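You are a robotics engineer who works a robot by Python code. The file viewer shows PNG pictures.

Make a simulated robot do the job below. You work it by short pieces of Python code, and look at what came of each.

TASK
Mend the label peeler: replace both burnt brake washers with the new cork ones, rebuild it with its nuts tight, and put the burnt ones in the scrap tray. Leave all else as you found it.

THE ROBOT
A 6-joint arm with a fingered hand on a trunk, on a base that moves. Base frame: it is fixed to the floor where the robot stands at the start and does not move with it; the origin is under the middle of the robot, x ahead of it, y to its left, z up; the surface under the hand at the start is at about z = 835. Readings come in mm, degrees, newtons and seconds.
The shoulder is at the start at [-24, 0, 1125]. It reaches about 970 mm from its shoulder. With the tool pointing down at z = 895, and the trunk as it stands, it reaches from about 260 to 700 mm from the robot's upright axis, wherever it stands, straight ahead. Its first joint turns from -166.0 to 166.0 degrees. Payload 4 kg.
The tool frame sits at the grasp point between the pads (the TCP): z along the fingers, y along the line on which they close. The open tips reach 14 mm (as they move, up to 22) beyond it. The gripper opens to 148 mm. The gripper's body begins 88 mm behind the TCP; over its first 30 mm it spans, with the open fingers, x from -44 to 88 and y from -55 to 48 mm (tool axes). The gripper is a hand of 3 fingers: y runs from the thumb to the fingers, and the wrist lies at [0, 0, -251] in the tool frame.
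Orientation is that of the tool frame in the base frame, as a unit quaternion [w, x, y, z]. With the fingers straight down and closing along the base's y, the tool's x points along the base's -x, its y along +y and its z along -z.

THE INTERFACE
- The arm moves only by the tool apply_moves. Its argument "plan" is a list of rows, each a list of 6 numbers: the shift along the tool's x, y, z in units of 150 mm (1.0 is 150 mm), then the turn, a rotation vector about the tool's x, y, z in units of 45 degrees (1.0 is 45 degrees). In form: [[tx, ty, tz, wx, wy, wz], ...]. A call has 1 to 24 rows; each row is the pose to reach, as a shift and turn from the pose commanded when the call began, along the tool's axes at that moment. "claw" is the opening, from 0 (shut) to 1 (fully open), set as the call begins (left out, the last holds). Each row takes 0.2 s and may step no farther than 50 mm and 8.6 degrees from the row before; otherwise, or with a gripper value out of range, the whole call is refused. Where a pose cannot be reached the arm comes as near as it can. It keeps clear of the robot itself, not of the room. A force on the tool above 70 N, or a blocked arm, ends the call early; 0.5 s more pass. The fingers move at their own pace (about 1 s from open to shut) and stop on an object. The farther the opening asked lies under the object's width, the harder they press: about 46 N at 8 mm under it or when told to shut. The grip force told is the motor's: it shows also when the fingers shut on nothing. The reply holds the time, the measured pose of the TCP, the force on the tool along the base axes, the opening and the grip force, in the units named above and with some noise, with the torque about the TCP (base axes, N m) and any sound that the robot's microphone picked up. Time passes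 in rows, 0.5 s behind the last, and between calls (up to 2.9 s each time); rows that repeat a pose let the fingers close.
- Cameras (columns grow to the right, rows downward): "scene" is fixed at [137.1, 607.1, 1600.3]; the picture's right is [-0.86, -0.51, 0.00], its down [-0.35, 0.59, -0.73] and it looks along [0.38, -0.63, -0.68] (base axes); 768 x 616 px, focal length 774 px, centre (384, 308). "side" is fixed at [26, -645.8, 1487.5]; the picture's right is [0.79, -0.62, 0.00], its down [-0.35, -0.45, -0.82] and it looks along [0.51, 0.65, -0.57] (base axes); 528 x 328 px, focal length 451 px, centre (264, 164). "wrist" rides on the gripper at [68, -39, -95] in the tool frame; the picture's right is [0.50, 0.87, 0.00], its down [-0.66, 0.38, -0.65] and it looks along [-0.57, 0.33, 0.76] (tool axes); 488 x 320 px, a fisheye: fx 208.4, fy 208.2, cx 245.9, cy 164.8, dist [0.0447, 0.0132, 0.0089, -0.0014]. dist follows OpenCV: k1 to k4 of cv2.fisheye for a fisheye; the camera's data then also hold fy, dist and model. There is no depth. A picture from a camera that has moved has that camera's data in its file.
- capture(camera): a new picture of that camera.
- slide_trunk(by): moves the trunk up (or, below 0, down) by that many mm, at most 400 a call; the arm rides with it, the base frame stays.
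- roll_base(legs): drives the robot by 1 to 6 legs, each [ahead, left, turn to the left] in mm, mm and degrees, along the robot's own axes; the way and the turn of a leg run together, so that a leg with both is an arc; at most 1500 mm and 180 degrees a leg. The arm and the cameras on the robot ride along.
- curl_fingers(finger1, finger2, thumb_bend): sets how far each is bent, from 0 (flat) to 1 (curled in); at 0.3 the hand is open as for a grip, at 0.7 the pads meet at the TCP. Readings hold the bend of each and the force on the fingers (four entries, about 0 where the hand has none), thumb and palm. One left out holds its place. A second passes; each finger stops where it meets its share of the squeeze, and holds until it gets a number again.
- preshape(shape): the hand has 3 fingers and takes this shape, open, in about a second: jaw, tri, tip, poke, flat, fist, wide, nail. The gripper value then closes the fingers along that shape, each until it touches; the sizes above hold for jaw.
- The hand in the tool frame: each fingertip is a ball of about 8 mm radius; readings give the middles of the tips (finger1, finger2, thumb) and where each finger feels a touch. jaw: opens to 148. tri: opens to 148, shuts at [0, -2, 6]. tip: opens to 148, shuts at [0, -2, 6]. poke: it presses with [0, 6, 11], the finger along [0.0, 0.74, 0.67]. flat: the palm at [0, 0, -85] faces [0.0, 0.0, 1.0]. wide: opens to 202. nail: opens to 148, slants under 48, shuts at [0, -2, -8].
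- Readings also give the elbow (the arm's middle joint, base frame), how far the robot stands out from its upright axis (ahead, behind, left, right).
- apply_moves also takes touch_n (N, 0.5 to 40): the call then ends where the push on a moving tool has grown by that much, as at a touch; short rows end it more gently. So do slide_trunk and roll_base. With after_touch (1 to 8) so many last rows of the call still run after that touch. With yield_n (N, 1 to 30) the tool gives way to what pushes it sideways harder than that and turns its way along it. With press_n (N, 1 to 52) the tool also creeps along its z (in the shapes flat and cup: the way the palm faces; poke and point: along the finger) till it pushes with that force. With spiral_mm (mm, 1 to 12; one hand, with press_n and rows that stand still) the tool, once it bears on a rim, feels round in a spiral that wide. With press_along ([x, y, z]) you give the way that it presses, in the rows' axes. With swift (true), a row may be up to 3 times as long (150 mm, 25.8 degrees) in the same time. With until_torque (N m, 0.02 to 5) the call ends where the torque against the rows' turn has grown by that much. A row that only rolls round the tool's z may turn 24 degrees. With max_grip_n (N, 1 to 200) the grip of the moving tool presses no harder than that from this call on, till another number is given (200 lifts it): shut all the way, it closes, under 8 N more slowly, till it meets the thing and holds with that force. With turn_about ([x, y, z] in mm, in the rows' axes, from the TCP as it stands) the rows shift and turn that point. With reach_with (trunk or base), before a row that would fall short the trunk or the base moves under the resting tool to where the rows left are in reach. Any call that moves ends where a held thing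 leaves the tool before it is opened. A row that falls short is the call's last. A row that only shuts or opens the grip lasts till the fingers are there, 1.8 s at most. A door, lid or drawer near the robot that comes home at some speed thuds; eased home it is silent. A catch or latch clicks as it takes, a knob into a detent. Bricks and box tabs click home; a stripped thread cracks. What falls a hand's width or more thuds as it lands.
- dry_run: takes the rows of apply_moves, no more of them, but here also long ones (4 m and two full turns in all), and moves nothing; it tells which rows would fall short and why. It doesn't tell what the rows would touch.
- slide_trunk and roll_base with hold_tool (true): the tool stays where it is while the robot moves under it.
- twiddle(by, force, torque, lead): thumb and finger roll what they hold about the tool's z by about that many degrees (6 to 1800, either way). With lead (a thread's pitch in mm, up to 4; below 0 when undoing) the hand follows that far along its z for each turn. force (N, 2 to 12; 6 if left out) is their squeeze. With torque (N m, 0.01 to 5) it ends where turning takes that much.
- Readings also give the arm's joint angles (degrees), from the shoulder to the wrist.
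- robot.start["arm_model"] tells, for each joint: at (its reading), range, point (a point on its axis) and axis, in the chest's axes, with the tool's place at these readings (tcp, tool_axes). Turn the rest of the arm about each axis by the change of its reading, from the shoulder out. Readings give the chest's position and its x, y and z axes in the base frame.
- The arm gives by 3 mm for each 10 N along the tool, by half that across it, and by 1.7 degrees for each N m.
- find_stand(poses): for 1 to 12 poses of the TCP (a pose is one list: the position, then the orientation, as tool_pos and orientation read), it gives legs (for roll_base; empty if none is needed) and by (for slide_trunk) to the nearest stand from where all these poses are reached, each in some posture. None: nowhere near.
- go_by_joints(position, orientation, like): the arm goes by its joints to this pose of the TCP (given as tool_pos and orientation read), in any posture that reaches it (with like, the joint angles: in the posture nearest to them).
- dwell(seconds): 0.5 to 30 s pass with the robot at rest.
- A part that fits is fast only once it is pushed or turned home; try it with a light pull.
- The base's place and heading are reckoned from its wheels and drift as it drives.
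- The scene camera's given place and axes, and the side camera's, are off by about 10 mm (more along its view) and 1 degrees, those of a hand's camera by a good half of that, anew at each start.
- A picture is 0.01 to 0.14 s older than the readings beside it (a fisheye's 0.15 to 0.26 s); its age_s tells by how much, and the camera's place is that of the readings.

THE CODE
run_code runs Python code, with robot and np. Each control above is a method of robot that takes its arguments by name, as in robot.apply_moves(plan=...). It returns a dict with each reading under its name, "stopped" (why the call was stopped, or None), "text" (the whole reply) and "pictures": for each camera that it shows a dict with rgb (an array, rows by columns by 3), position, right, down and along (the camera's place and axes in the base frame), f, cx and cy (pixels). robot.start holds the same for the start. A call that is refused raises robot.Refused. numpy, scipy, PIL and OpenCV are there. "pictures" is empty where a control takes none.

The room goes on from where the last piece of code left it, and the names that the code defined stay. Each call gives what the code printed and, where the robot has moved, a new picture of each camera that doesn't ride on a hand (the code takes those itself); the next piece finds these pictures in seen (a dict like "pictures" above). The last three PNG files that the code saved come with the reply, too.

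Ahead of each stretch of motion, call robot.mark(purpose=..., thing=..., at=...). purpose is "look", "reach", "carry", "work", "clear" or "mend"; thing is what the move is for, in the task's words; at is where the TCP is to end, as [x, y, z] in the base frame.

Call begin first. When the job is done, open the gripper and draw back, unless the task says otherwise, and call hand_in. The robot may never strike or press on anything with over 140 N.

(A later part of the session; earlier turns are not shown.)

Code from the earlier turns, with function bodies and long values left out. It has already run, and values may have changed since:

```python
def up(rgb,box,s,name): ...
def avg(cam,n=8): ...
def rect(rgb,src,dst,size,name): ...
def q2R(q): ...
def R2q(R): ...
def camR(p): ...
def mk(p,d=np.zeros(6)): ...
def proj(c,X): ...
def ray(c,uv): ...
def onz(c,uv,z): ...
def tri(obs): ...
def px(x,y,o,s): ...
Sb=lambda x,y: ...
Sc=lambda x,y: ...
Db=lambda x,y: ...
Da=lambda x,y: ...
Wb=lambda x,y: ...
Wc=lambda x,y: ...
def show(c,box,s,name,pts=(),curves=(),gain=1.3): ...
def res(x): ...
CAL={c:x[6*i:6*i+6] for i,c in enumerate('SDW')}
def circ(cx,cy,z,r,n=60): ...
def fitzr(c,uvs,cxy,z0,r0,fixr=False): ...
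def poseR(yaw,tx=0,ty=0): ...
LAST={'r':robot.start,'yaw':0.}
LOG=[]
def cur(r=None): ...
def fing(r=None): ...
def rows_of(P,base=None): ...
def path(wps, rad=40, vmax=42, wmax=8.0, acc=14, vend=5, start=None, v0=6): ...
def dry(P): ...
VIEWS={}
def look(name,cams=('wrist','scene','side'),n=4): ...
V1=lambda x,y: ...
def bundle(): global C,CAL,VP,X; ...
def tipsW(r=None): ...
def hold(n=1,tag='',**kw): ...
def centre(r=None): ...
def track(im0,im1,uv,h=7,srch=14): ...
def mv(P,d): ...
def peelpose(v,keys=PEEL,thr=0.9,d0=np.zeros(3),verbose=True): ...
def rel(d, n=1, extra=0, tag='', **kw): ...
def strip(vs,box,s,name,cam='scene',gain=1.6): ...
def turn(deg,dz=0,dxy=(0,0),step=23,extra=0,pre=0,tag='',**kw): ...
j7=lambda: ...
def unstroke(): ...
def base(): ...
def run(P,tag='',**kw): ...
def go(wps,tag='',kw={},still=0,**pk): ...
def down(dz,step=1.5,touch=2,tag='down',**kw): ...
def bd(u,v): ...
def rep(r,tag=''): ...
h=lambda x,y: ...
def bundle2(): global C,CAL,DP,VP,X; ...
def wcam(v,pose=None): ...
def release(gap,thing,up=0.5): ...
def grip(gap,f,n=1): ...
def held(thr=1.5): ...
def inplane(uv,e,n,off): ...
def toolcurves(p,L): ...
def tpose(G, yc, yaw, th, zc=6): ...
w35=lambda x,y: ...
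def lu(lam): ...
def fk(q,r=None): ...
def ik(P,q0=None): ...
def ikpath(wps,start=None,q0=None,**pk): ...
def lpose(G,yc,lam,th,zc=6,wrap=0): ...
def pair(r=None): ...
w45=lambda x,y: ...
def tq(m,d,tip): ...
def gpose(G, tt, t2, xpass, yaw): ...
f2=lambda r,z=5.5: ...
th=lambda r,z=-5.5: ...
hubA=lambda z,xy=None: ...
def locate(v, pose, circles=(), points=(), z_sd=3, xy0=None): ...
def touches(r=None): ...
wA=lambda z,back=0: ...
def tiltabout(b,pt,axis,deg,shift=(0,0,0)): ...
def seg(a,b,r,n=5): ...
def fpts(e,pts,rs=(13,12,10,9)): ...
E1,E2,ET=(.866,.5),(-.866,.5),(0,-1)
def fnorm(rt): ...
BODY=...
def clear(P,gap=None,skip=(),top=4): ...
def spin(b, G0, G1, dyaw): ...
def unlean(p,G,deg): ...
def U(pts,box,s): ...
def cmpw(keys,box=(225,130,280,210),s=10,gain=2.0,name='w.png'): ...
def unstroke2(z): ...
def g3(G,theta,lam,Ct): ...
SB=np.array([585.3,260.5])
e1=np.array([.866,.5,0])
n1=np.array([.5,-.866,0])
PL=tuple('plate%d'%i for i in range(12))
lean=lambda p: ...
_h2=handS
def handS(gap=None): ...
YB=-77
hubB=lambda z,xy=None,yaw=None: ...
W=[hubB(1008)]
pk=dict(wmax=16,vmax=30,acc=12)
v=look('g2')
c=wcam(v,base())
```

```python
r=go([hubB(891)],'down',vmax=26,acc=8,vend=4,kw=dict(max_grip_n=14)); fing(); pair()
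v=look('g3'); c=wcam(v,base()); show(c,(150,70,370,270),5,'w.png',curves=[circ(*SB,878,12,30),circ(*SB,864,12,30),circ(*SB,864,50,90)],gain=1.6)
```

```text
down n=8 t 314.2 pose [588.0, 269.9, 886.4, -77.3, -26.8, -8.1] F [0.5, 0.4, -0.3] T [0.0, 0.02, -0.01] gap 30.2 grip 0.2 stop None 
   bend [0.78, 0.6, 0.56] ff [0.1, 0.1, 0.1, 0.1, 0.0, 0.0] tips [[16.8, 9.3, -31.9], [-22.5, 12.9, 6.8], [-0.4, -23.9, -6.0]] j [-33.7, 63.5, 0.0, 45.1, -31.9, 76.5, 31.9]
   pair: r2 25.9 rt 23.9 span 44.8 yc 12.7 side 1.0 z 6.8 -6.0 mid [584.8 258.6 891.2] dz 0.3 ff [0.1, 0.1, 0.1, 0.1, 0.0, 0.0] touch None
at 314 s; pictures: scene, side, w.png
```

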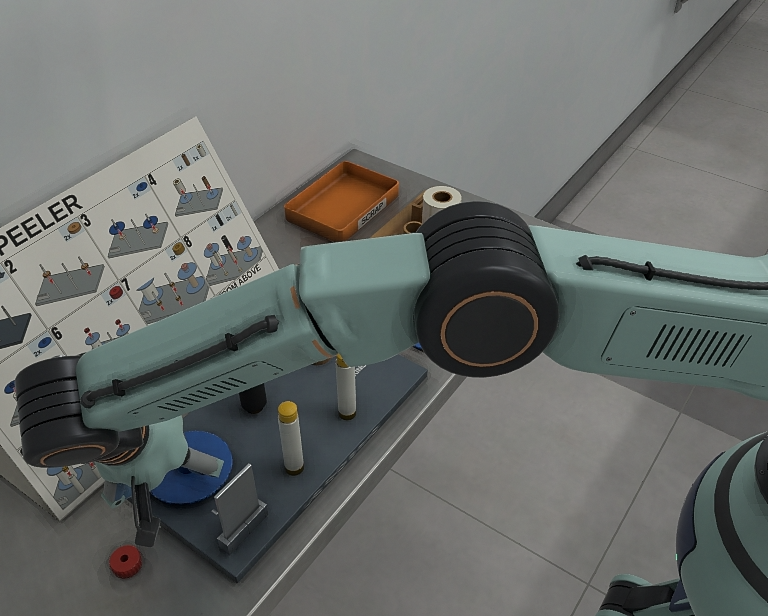

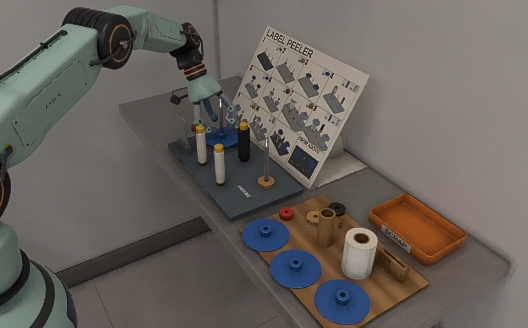

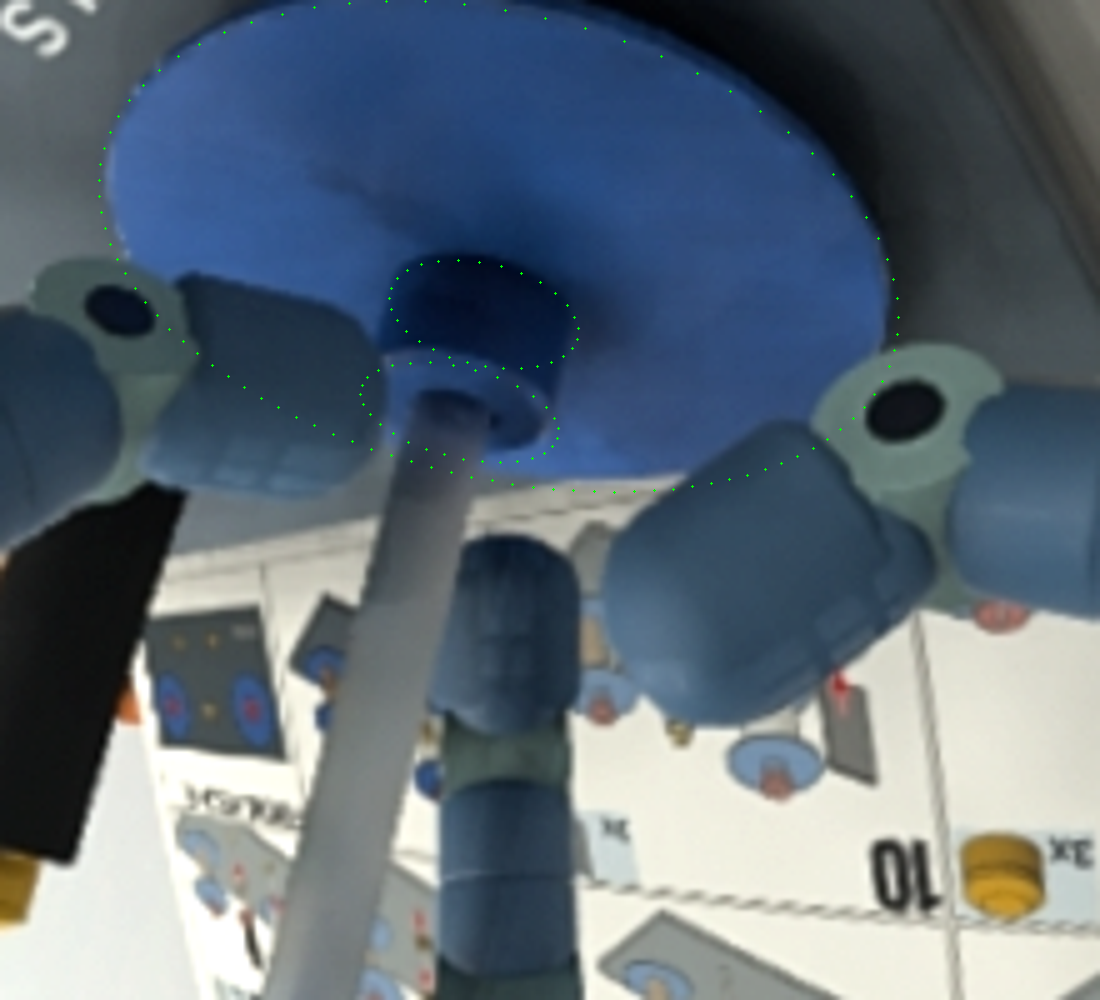

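```python
r=run([hubB(z) for z in (886,881,877.5,875,873.3,872,870.8,869.6)],'down',touch_n=2); pair(); touches()
b=base(); r=run([b+[0,0,1.8,0,0,0]],'up',max_grip_n=11)
r=rep(robot.curl_fingers(finger2=0.66,thumb_bend=0.6),'curl'); pair(); touches(); fing()
v=look('g4'); c=wcam(v); show(c,(150,70,370,270),5,'w.png',curves=[circ(*SB,877,12,30),circ(*SB,863,50,90)],gain=1.8)
```

```text
down t 316.5 pose [589.0, 268.8, 867.6, -77.3, -26.8, -8.1] F [-0.4, -0.4, -0.5] T [-0.02, -0.01, -0.01] gap 30.1 grip 0.0 stop stopped in row 8: the force on the tool changed by as much as was asked; the commanded pose now lies on the row's line, as far along as the tool got {'stopped in row 8': "the force on the tool changed by as much as was asked; the commanded pose now lies on the row's line, as far along as the tool got"}
   pair: r2 25.9 rt 25.2 span 46.4 yc 12.9 side 0.3 z 6.8 -7.5 mid [585.1 257.7 873. ] dz -0.9 ff [0.0, 0.0, 0.1, 0.1, 0.0, 0.0] touch None
up t 317.0 pose [587.1, 269.6, 868.9, -77.3, -26.8, -8.1] F [0.6, 0.3, -0.7] T [0.01, 0.01, -0.02] gap 30.0 grip 0.0 stop None 
curl t 318.0 pose [586.1, 270.7, 870.5, -77.3, -26.8, -8.1] F [-5.9, 1.3, 1.3] T [-0.05, -0.06, -0.07] gap 24.9 grip 6.0 stop None {'mean force': [-2.24, 0.48, 0.87]}
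   pair: r2 23.8 rt 16.1 span 38.0 yc 9.9 side 3.6 z 9.4 -6.1 mid [586.5 260.6 873.8] dz -3.5 ff [0.1, 3.5, 0.1, 0.0, 8.7, 0.1] touch [None, [-16.5, 8.8, 10.3], [-4.3, -11.3, 1.9]]
    f2 touch world [599.1 253.8 869.4] rel tip [-4.2  1.9 -2.6]
    th touch world [576.2 263.6 870.5] rel tip [ 6.5 -5.8 -5.1]
   bend [0.78, 0.61, 0.6] ff [0.1, 3.5, 0.1, 0.0, 8.7, 0.1] tips [[16.8, 9.3, -31.9], [-20.2, 12.5, 9.4], [-0.5, -16.1, -6.1]] j [-33.6, 65.0, 0.0, 45.0, -32.1, 75.4, 32.7]
at 318 s; pictures: scene, side, w.png
```

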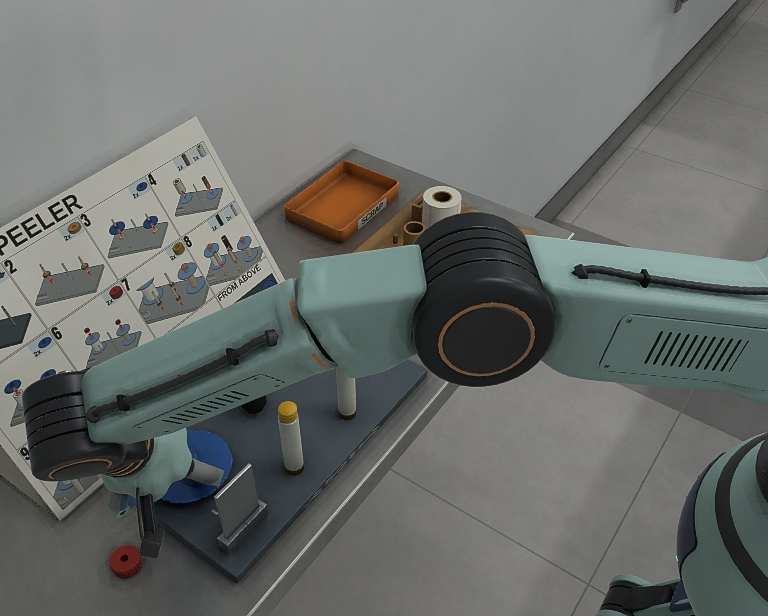

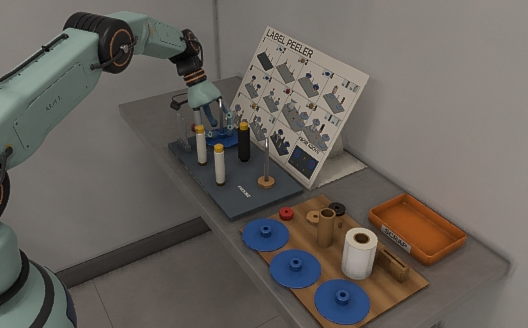

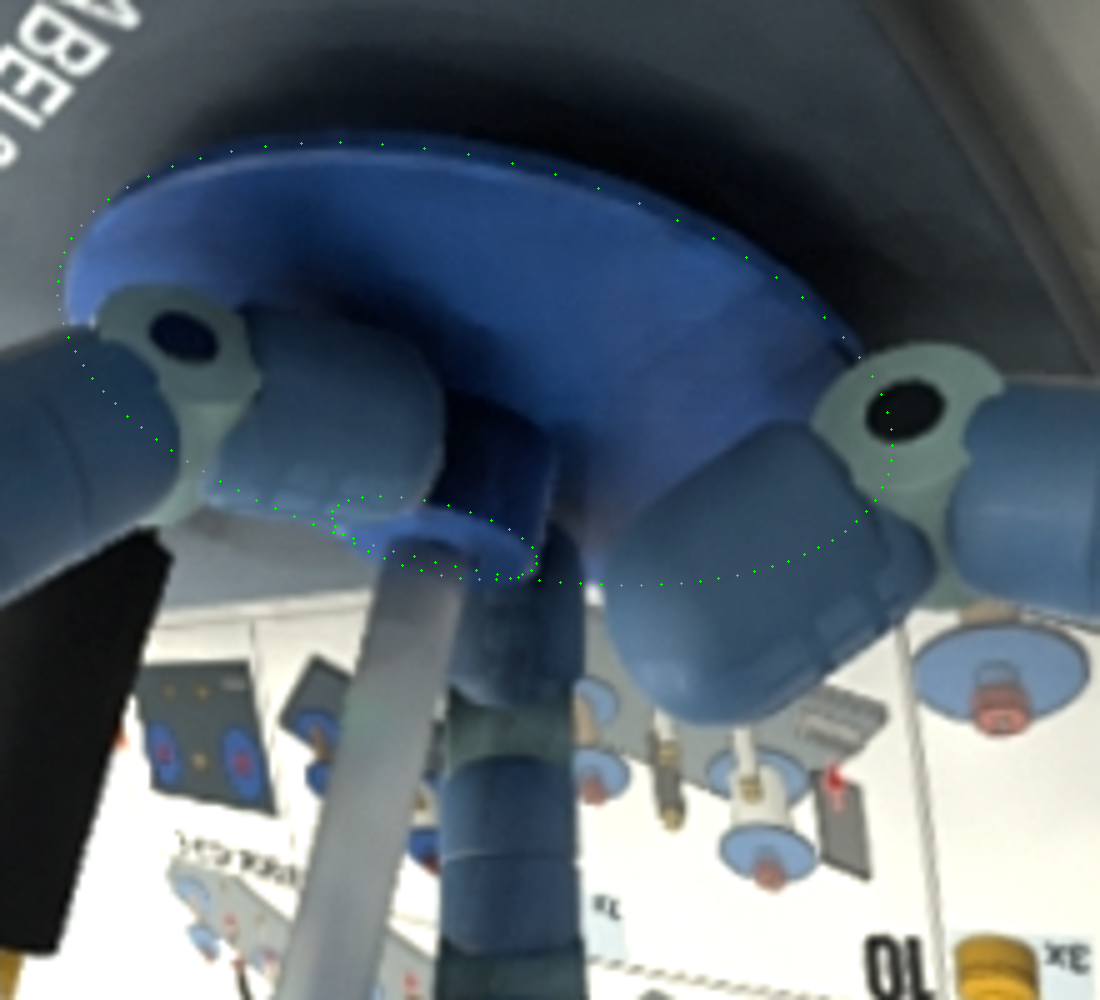

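```python
FB2=np.array([485.,478]); b=base(); s=np.array([-2.3,0.9,0,0,0,0])
robot.mark(purpose='carry',thing='lower flange',at=[*[float(x) for x in FB2],846.0])
r=run([b+s*0.7,b+s+[0,0,1.5,0,0,0],b+s+[0,0,5,0,0,0],b+s+[0,0,11,0,0,0],b+s+[0,0,20,0,0,0],b+s+[0,0,28,0,0,0]],'lift'); pair(); touches(); fing()
v=look('g5'); c=wcam(v); show(c,(150,70,370,270),5,'w.png',curves=[circ(*SB,877+28,12,30),circ(*SB,863+28,50,90)],gain=1.8)
```

```text
lift t 319.4 pose [584.7, 271.5, 896.6, -77.3, -26.9, -8.0] F [-2.8, 1.0, -1.4] T [0.05, -0.02, -0.06] gap 23.4 grip 5.2 stop None 
   pair: r2 23.0 rt 14.6 span 36.8 yc 8.9 side 4.1 z 9.3 -6.8 mid [585.9 262.3 900. ] dz -4.7 ff [0.0, 3.5, 0.0, 0.0, 6.7, 0.0] touch [None, [-16.4, 9.1, 7.4], [-5.4, -11.0, 0.8]]
    f2 touch world [597.6 256.1 898. ] rel tip [-4.4  2.2  0.3]
    th touch world [575.1 264.  898.1] rel tip [ 5.4 -6.8 -4.3]
   bend [0.78, 0.61, 0.61] ff [0.0, 3.5, 0.0, 0.0, 6.7, 0.0] tips [[16.8, 9.3, -31.9], [-19.0, 12.9, 9.3], [-0.5, -14.6, -6.8]] j [-33.8, 62.2, 0.0, 46.2, -31.7, 76.7, 31.9]
at 319 s; pictures: scene, side, w.png
```

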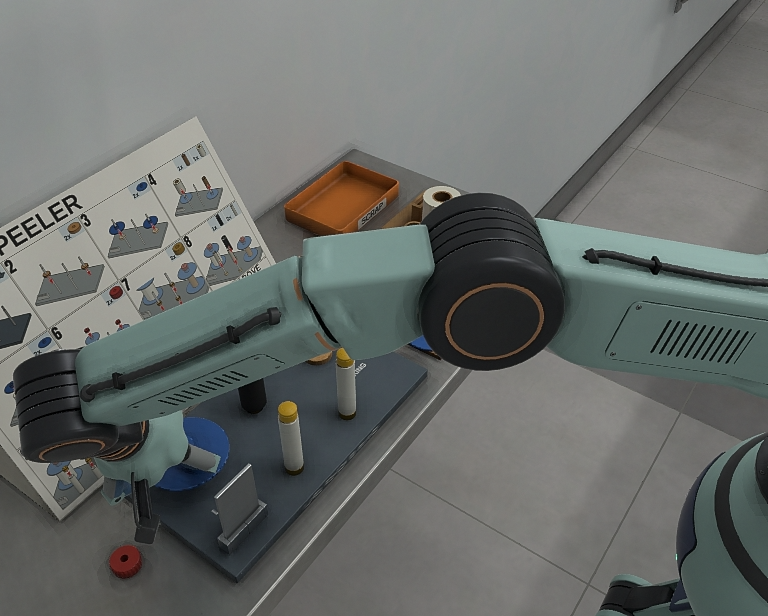

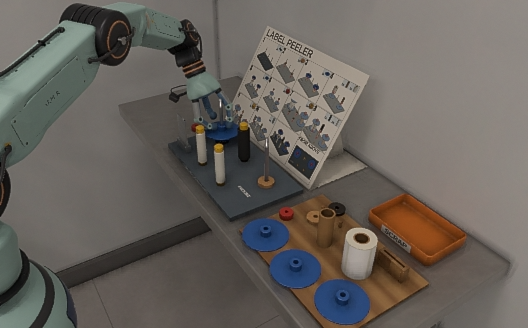

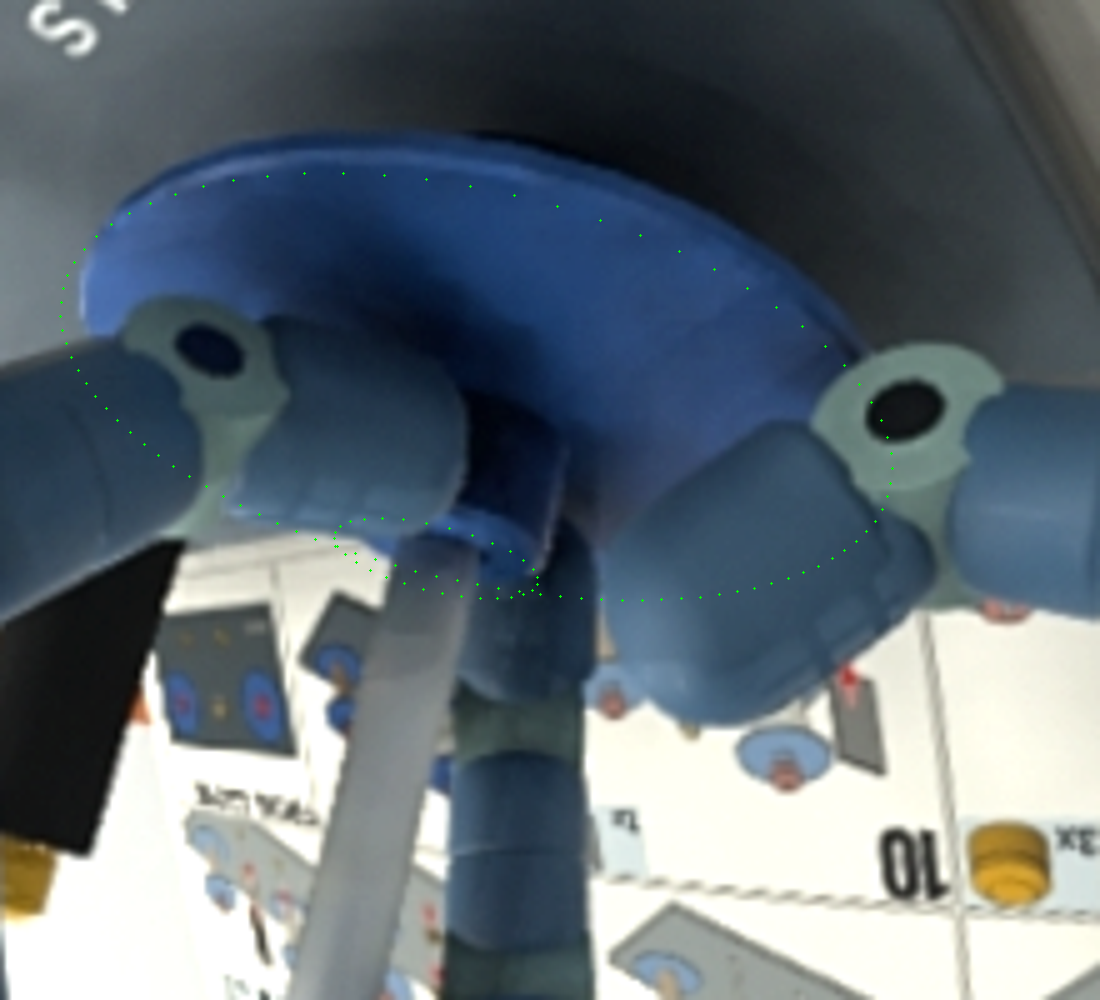

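```python
b=base(); r=go([np.r_[b[:2]+[-0.8,0.2],970,b[3:]]],'lift',vmax=20,acc=7,vend=5); pair(); touches(); fing()
v=look('g6'); c=wcam(v); show(c,(150,70,370,270),5,'w.png',gain=1.8)
b=base(); G0=np.array([*SB,b[2]-9.5])
for dy in (20,30,40):
    p=spin(b,G0,[*FB2,835],dy); q,e=ik(p); q2,e2=ik(p+[0,0,120,0,0,0],q); print(dy,p.round(1),lean(p),q.round(),round(e,1),q2.round(),round(e2,1),clear(p,top=2))
```

```text
lift n=6 t 321.5 pose [583.5, 272.6, 969.9, -77.3, -26.9, -8.0] F [-1.4, -0.2, -1.2] T [0.0, 0.02, -0.03] gap 23.5 grip 5.6 stop stopped in row 6: the held thing left the tool; the commanded pose is now the measured one {'stopped in row 6': 'the held thing left the tool; the commanded pose is now the measured one'}
   pair: r2 22.5 rt 14.6 span 36.5 yc 8.4 side 4.1 z 8.9 -6.8 mid [584.7 263.9 973.3] dz -4.7 ff [0.1, 4.6, 0.1, 0.0, 6.0, 0.0] touch [None, [-15.6, 9.1, 7.6], [-5.0, -9.5, 0.7]]
    f2 touch world [596.3 257.8 970.8] rel tip [-4.7  1.9 -0.2]
    th touch world [575.3 265.8 971.3] rel tip [ 6.8 -6.1 -4.3]
   bend [0.78, 0.61, 0.61] ff [0.1, 4.6, 0.1, 0.0, 6.0, 0.0] tips [[16.8, 9.3, -31.9], [-18.2, 13.2, 8.9], [-0.5, -14.6, -6.8]] j [-34.4, 56.9, 0.0, 44.5, -31.1, 82.9, 28.7]
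20 [479.2 488.8 844.5 -57.3 -22.5 -16.7] (126.6, 28.0) [-53.  84.   0.  12. -33.  87.  24.] 2.6 [-54.  75.   0.  12. -33.  96.  20.] 2.7 [('nutB', (91.0, 29)), ('plate0', (122.5, 39))]
30 [477.4 487.6 844.5 -47.3 -19.2 -20.4] (136.6, 28.0) [-53.  73.   0.  36. -36.  73.  23.] 0.0 [-54.  63.   0.  36. -34.  82.  18.] 0.0 [('nutB', (94.2, 29)), ('plate0', (114.0, 39))]
40 [475.8 486.1 844.5 -37.3 -15.4 -23.4] (146.6, 28.0) [-53.  67.   0.  50. -39.  63.  20.] 0.0 [-55.  57.   0.  50. -36.  72.  14.] 0.0 [('nutB', (97.9, 29)), ('plate0', (105.6, 38))]
at 322 s; pictures: scene, side, w.png
```

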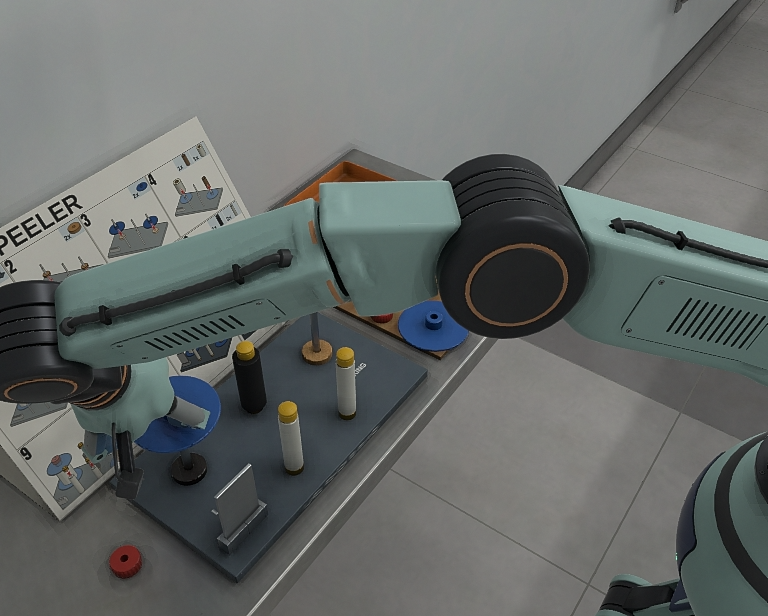

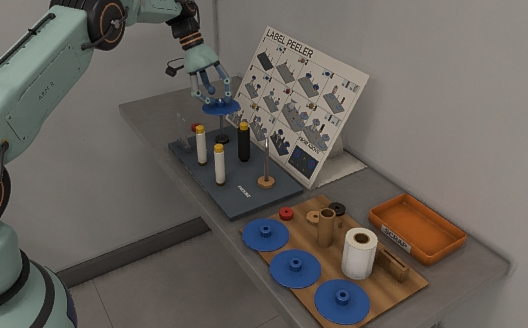

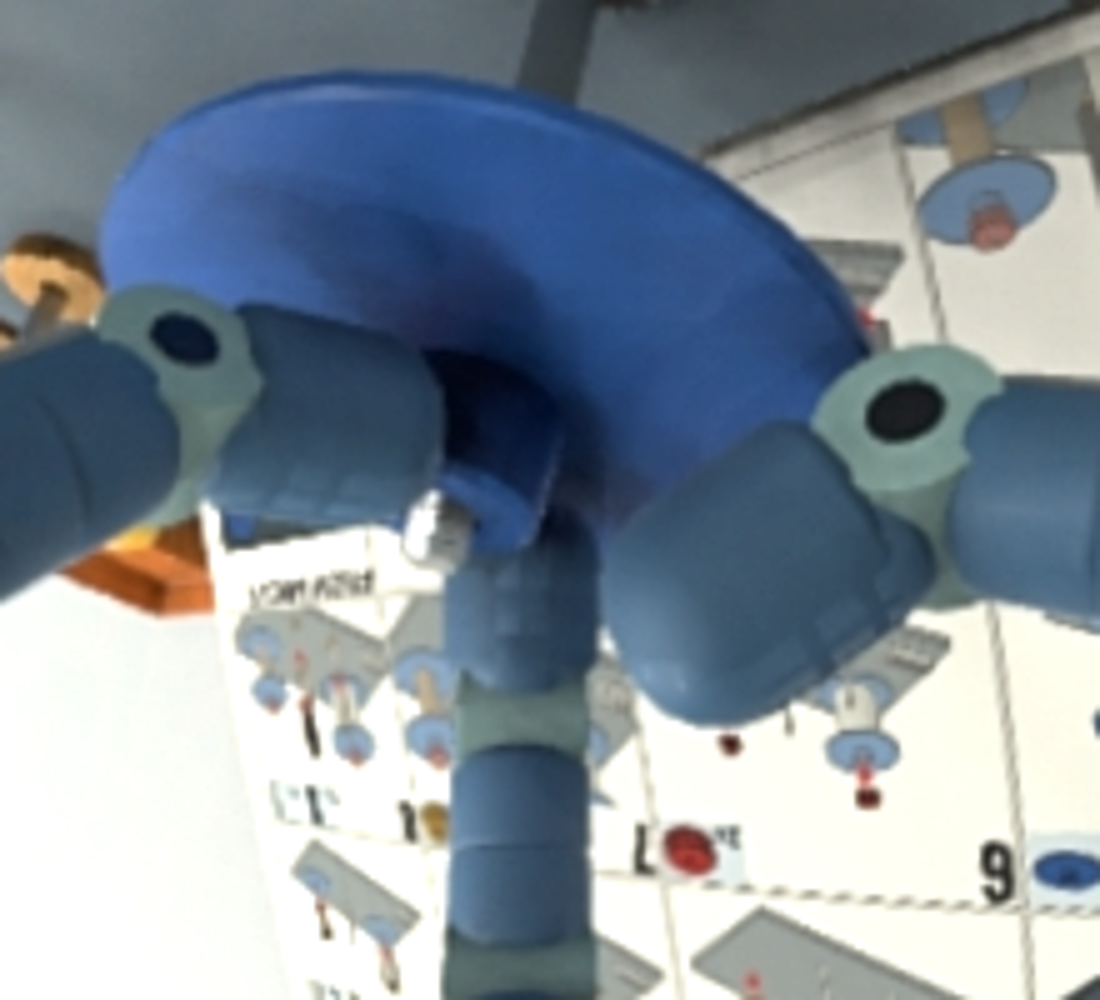

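```python
v=VIEWS['g6']; c=wcam(v)
show(c,(205,120,295,200),12,'w.png',curves=[circ(*SB,977,3.2,16),circ(*SB,973,12,40),circ(*SB,959,12,40)],gain=2.4)
cs=mk(v['scene'],CAL['S']); show(cs,(130,360,235,460),9,'s.png',curves=[circ(*SB,957,50,90)],gain=1.5)
show(c,(150,70,370,270),5,'w2.png',curves=[circ(*SB,959,50,90),circ(*SB,955,50,90)],gain=1.8)
print(LAST['r']['text'])
```

```text
clock: 321.5
tool_pos: [583.5, 272.6, 969.9]
orientation: [0.199, 0.606, 0.758, -0.138]
contact_force: [-1.4, -0.2, -1.2]
torque: [0.0, 0.02, -0.03]
finger_gap: 23.5
finger_force: 5.6
shape: fingers
bend: [0.78, 0.61, 0.61]
finger forces: [0.1, 4.6, 0.1, 0.0, 6.0, 0.0]
fingertips: [[16.8, 9.3, -31.9], [-18.2, 13.2, 8.9], [-0.5, -14.6, -6.8]]
touch: [-, [-15.6, 9.1, 7.6], [-5.0, -9.5, 0.7]]
joint angles: [-34.4, 56.9, 0.0, 44.5, -31.1, 82.9, 28.7]
elbow: [272.9, 189.5, 1257.9]
joints allow a turn about the tool's z of: [140.0, -200.0]
trunk travel left (down, up): [-275.0, 42.0]
robot x, y, heading: [3.9, -1.7, -0.2]
stands out: [628.0, 278.0, 451.0, 260.0]
chest position: [-54.7, 0.3, 1129.1]
chest axes: [[0.9912, 0.0001, -0.1322], [-0.0001, 1.0, 0.0], [0.1322, 0.0, 0.9912]]
stopped in row 6: the held thing left the tool; the commanded pose is now the measured one
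at 322 s; pictures: w.png, s.png, w2.png
```

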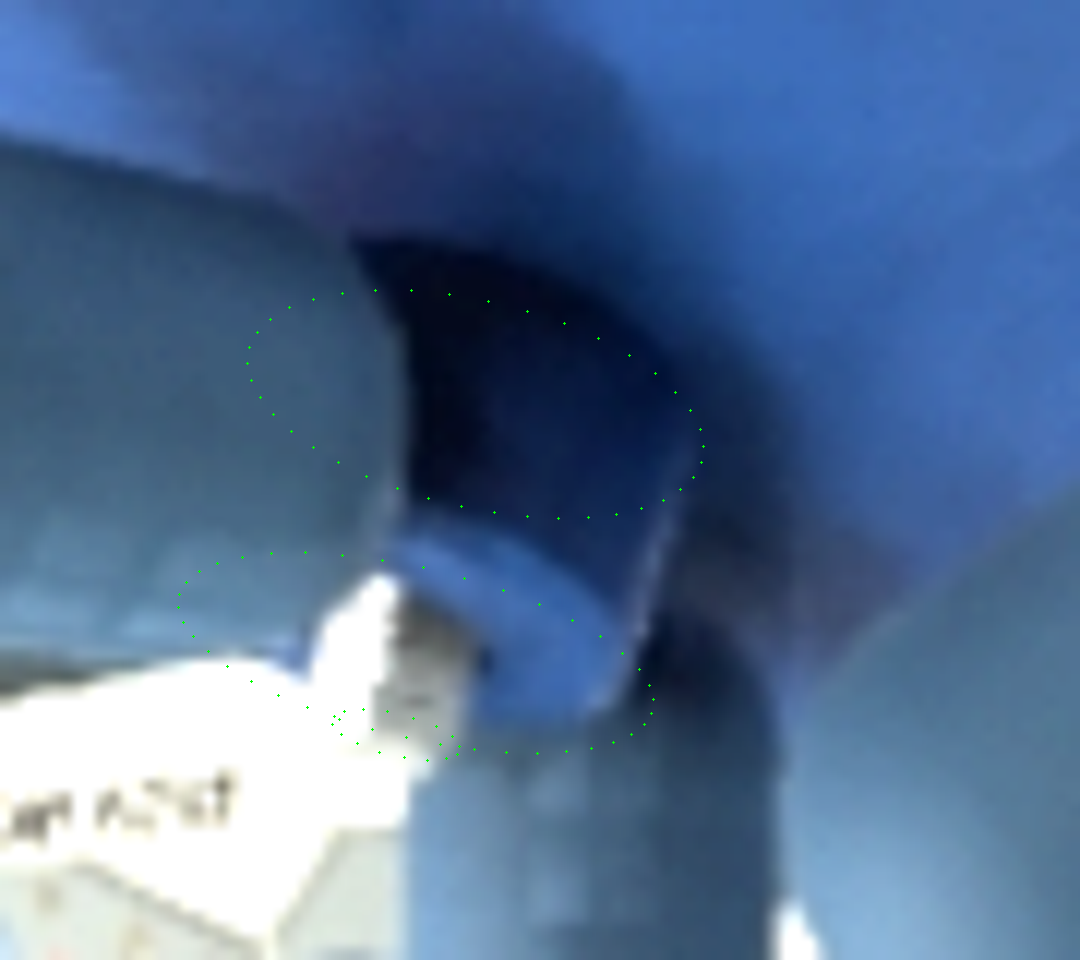

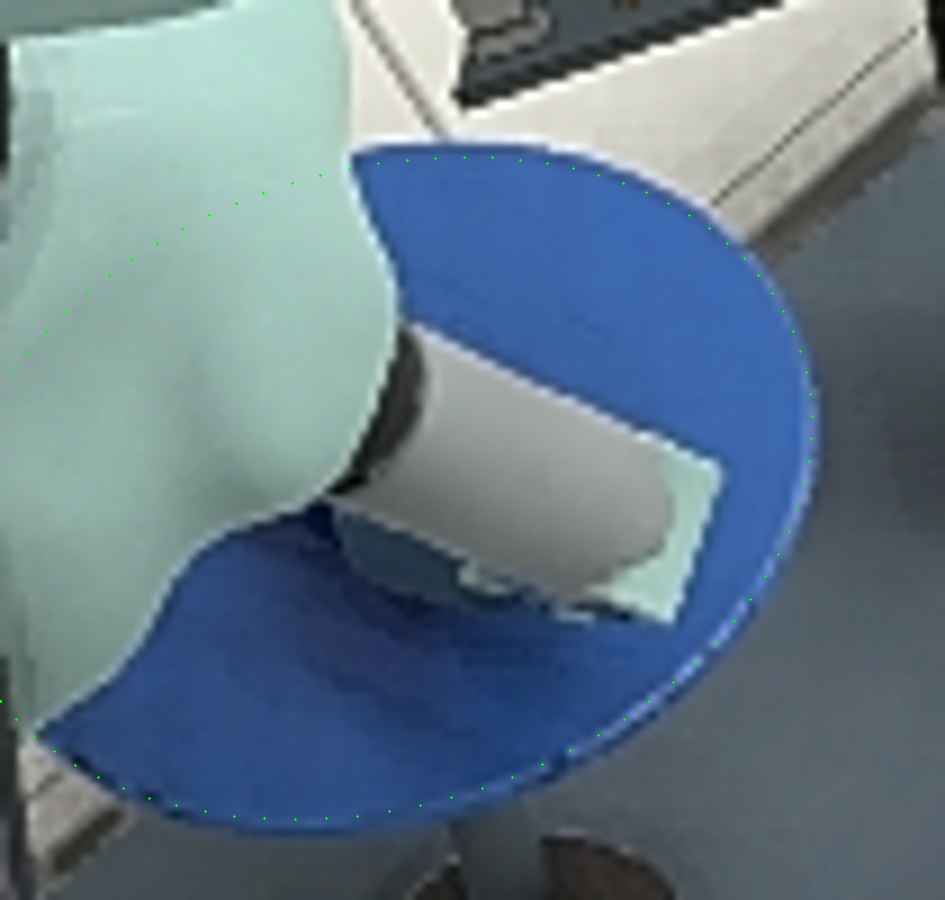

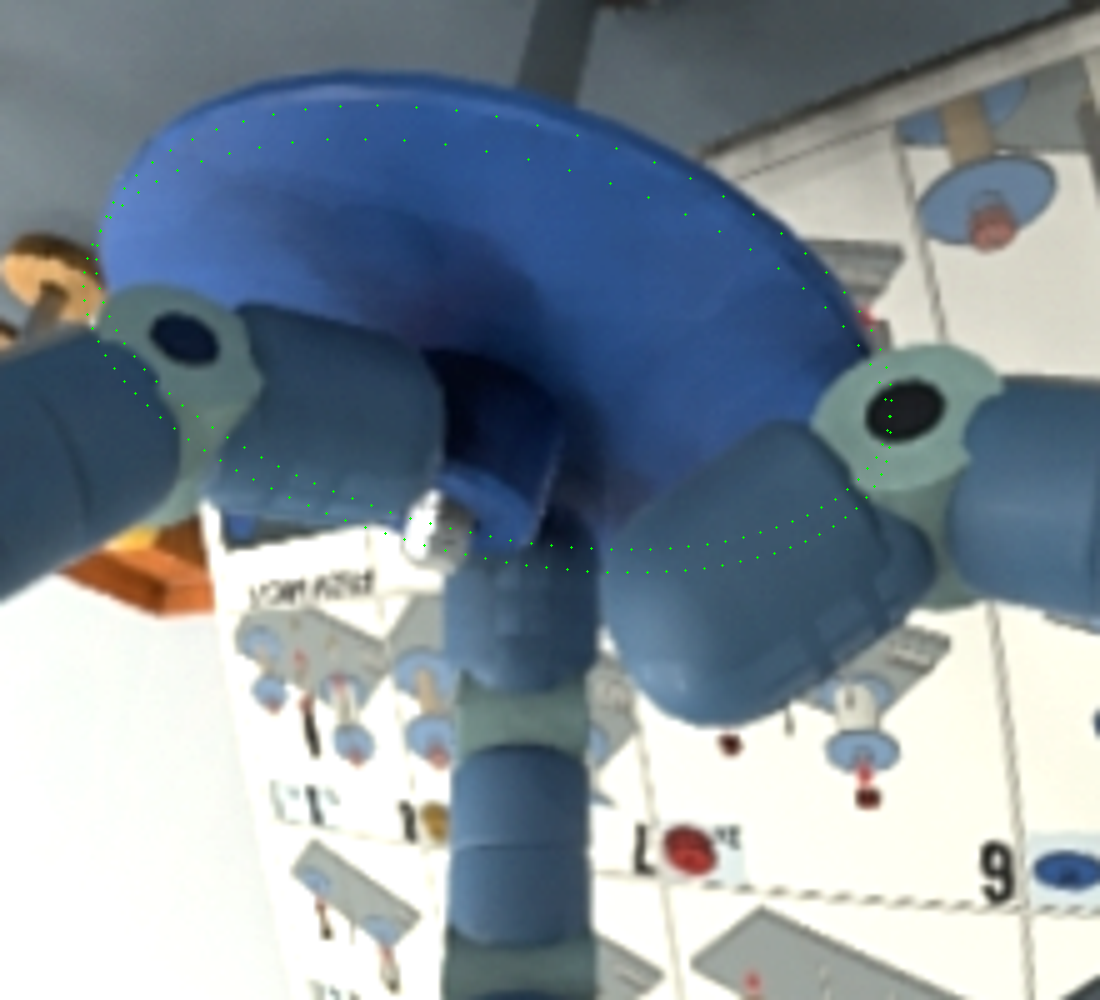

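```python
b=base(); robot.mark(purpose='mend',thing='lower flange',at=[float(x) for x in hubB(874)[:3]])
r=run([b+[0.2,-0.2*min(i+1,4),-1.5*(i+1),0,0,0] for i in range(6)],'down',touch_n=7); pair(); touches()
v=look('g7'); c=wcam(v); show(c,(150,70,370,270),5,'w.png',curves=[circ(*SB,977,3.2,16)],gain=1.8)
```

```text
down t 323.0 pose [585.0, 270.3, 962.8, -77.3, -26.9, -8.0] F [-3.8, 0.2, 0.3] T [0.02, -0.01, -0.07] gap 23.9 grip 5.8 stop None 
   pair: r2 22.5 rt 13.9 span 35.9 yc 7.8 side 4.1 z 8.9 -5.5 mid [586.5 261.8 965.4] dz -3.1 ff [0.0, 4.1, 0.0, 0.1, 8.0, 0.0] touch [None, [-14.8, 8.8, 7.4], [-4.5, -10.8, 2.4]]
    f2 touch world [597.3 256.2 963.5] rel tip [-5.1  2.6 -0.4]
    th touch world [575.7 262.9 962.4] rel tip [ 5.  -7.2 -4.5]
at 323 s; pictures: scene, side, w.png
```

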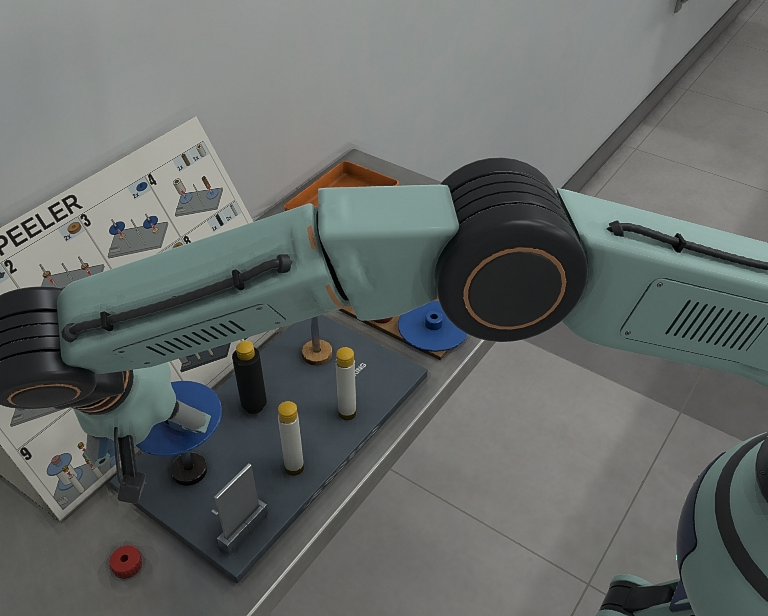

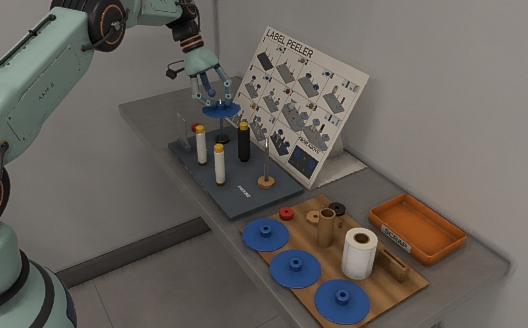

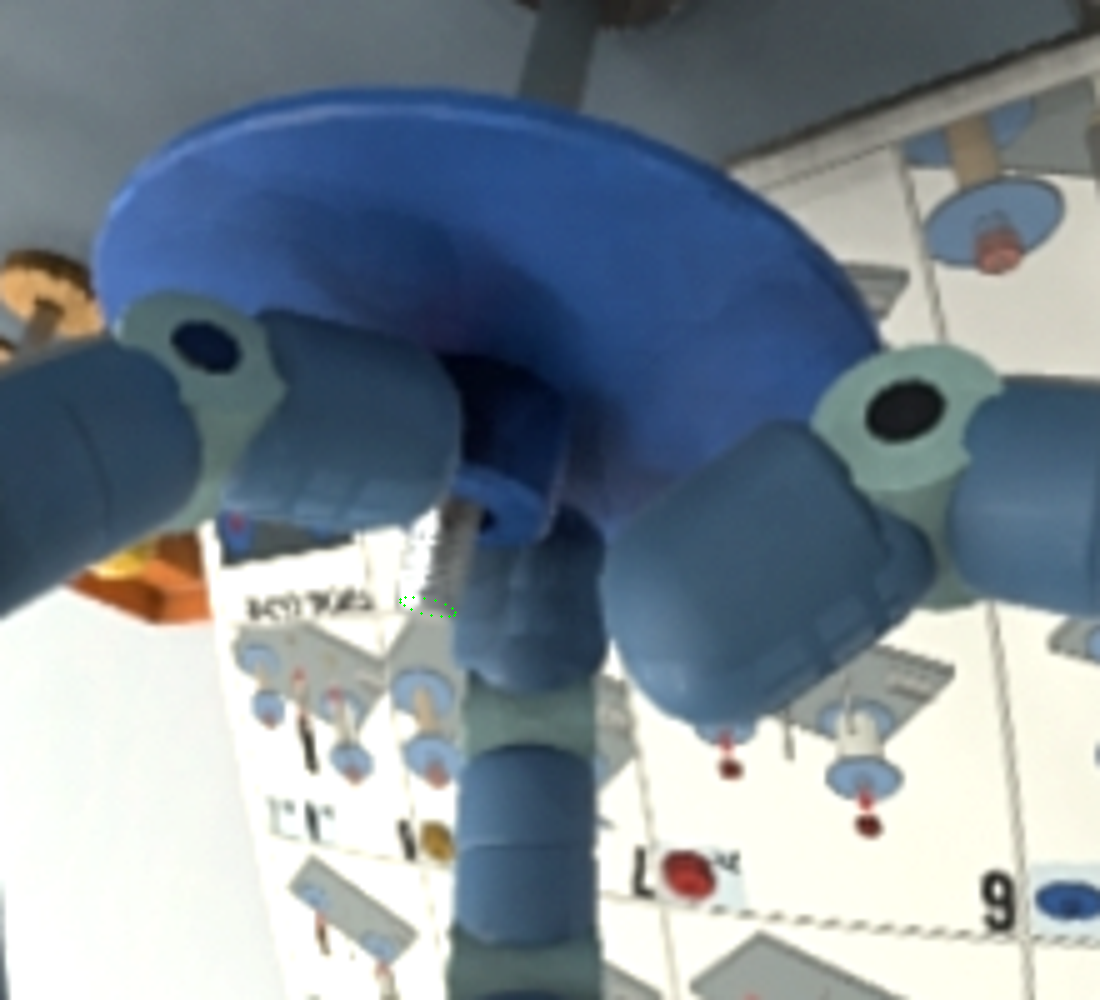

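```python
b=base(); r=go([np.r_[b[:2],879.5,b[3:]]],'down',vmax=20,acc=7,vend=4); pair()
r=down(9,step=1.5,touch=3); pair(); touches()
r=rep(robot.curl_fingers(finger2=0.6,thumb_bend=0.555),'open'); pair()
v=look('g8'); c=wcam(v); show(c,(150,70,370,270),5,'w.png',curves=[circ(*SB,877,12,30),circ(*SB,863,50,90)],gain=1.8)
for k in VIEWS:
    if VIEWS[k]['r']['shape']=='fingers' and 157<VIEWS[k]['r']['clock']<172: print(k,VIEWS[k]['r']['clock'])
for r_ in LOG:
    if 155<r_['clock']<172: print(r_['clock'],cur(r_).round(1),r_['contact_force'],r_['finger forces'],r_['fingertips'][1:],r_.get('touch'))
```

```text
down n=7 t 324.8 pose [586.1, 270.4, 891.8, -77.3, -26.9, -8.0] F [0.2, 0.4, -0.5] T [-0.02, -0.01, 0.0] gap 25.6 grip 3.1 stop stopped in row 7: the held thing left the tool; the commanded pose is now the measured one {'stopped in row 7': 'the held thing left the tool; the commanded pose is now the measured one'}
   pair: r2 20.9 rt 17.2 span 36.6 yc 8.4 side 2.2 z 7.3 -5.8 mid [585.5 262.3 895. ] dz -2.7 ff [0.0, 3.0, 0.0, 0.0, 2.5, 0.1] touch [None, [-14.3, 7.0, 6.9], [-4.1, -12.2, 2.3]]
down t 326.5 pose [585.0, 271.0, 883.6, -77.3, -26.8, -8.2] F [1.8, 0.7, 0.5] T [-0.01, -0.01, 0.02] gap 25.6 grip 1.9 stop None 
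   pair: r2 20.9 rt 17.2 span 36.6 yc 8.4 side 2.2 z 7.3 -5.8 mid [584.4 262.9 886.8] dz -2.7 ff [0.0, 2.7, 0.0, 0.0, 1.3, 0.1] touch [None, [-14.4, 8.0, 7.1], [-5.2, -12.1, 2.4]]
    f2 touch world [596.4 257.2 884.4] rel tip [-4.9  1.1 -1.1]
    th touch world [574.5 262.7 883.5] rel tip [ 7.1 -7.  -4.6]
open t 327.6 pose [584.5, 271.1, 883.7, -77.3, -26.8, -8.2] F [-0.3, -0.4, 0.6] T [0.01, 0.01, -0.03] gap 30.7 grip 0.1 stop None {'mean force': [0.04, 0.12, 0.13]}
   pair: r2 26.8 rt 24.5 span 46.0 yc 12.9 side 0.8 z 5.9 -6.2 mid [581.  259.9 889. ] dz 1.8 ff [0.0, 0.0, 0.0, 0.0, 0.0, 0.0] touch None
v33 157.4
v34 158.4
v35 159.5
v36 163.9
v37 165.9
v38 171.3
155.3 [ 561.9   21.1  879.9 -259.9   27.2    6.8] [-0.5, -1.0, -0.2] [0.1, 0.1, 0.1, 0.1, 0.0, 0.0] [[-23.9, 14.3, 5.0], [0.6, -21.8, -5.7]] None
157.4 [ 559.6   20.9  867.6 -259.9   27.2    6.8] [0.1, 1.2, 0.0] [0.1, 0.0, 0.1, 0.0, 0.0, 0.0] [[-23.9, 14.3, 5.0], [-0.5, -23.4, -8.7]] None
158.4 [ 561.9   18.8  868.9 -260.1   27.4    6.8] [7.8, -2.6, 3.2] [0.1, 5.1, 0.0, 0.0, 10.3, 0.0] [[-22.2, 12.9, 8.5], [0.1, -15.4, -4.9]] [None, [-18.6, 15.5, 16.1], [-5.0, -10.9, 3.3]]
159.5 [ 562.4   19.1  869.7 -260.1   27.4    6.8] [7.3, -2.9, -0.2] [0.0, 3.8, 0.0, 0.0, 9.8, 0.0] [[-22.2, 12.9, 8.5], [-0.7, -13.8, -5.5]] [None, [-18.7, 12.9, 13.0], [-5.0, -9.2, 3.1]]
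160.8 [ 559.6   21.2  869.9 -260.    27.4    6.9] [1.0, 0.9, 2.0] [0.1, 4.9, 0.0, 0.0, 2.8, 0.0] [[-17.6, 10.9, 7.5], [-0.4, -19.2, -4.6]] [None, [-15.3, 10.1, 12.6], [-5.1, -15.5, 3.7]]
161.7 [ 561.7   20.8  870.3 -260.    27.3    6.8] [4.1, 0.4, 3.1] [0.0, 5.7, 0.0, 0.0, 7.6, 0.0] [[-19.1, 12.0, 8.3], [-0.1, -15.4, -4.8]] [None, [-15.8, 9.3, 10.8], [-5.7, -11.3, 3.3]]
163.9 [ 560.4   22.5  908.4 -260.    27.1    6.7] [-0.3, -0.5, 0.3] [0.1, 4.2, 0.0, 0.0, 4.1, 0.0] [[-15.2, 12.6, 6.5], [-0.2, -18.3, -6.4]] [None, [-13.5, 6.4, 6.7], [-3.9, -12.9, 1.9]]
165.9 [ 560.7   20.2 1014.7 -260.    27.1    6.7] [1.1, -0.3, 0.1] [0.0, 4.6, 0.0, 0.0, 4.1, 0.0] [[-15.7, 13.1, 7.6], [-0.2, -18.3, -6.4]] [None, [-12.6, 8.0, 6.5], [-3.4, -13.4, 2.6]]
169.5 [ 441.2 -221.   859.7 -260.    27.3    6.8] [-0.1, -0.1, -0.7] [0.1, 4.5, 0.1, 0.0, 4.2, 0.0] [[-15.7, 13.1, 7.6], [-0.2, -18.3, -6.4]] [None, [-13.4, 8.0, 5.6], [-4.3, -12.2, 2.1]]
171.3 [ 441.9 -220.4  854.7 -259.8   27.2    7. ] [0.5, -0.6, 0.7] [0.1, 6.9, 0.0, 0.0, 5.5, 0.1] [[-15.7, 13.1, 7.6], [-0.1, -17.2, -5.4]] [None, [-12.0, 9.7, 8.6], [-3.9, -12.4, 1.7]]
at 328 s; pictures: scene, side, w.png
```

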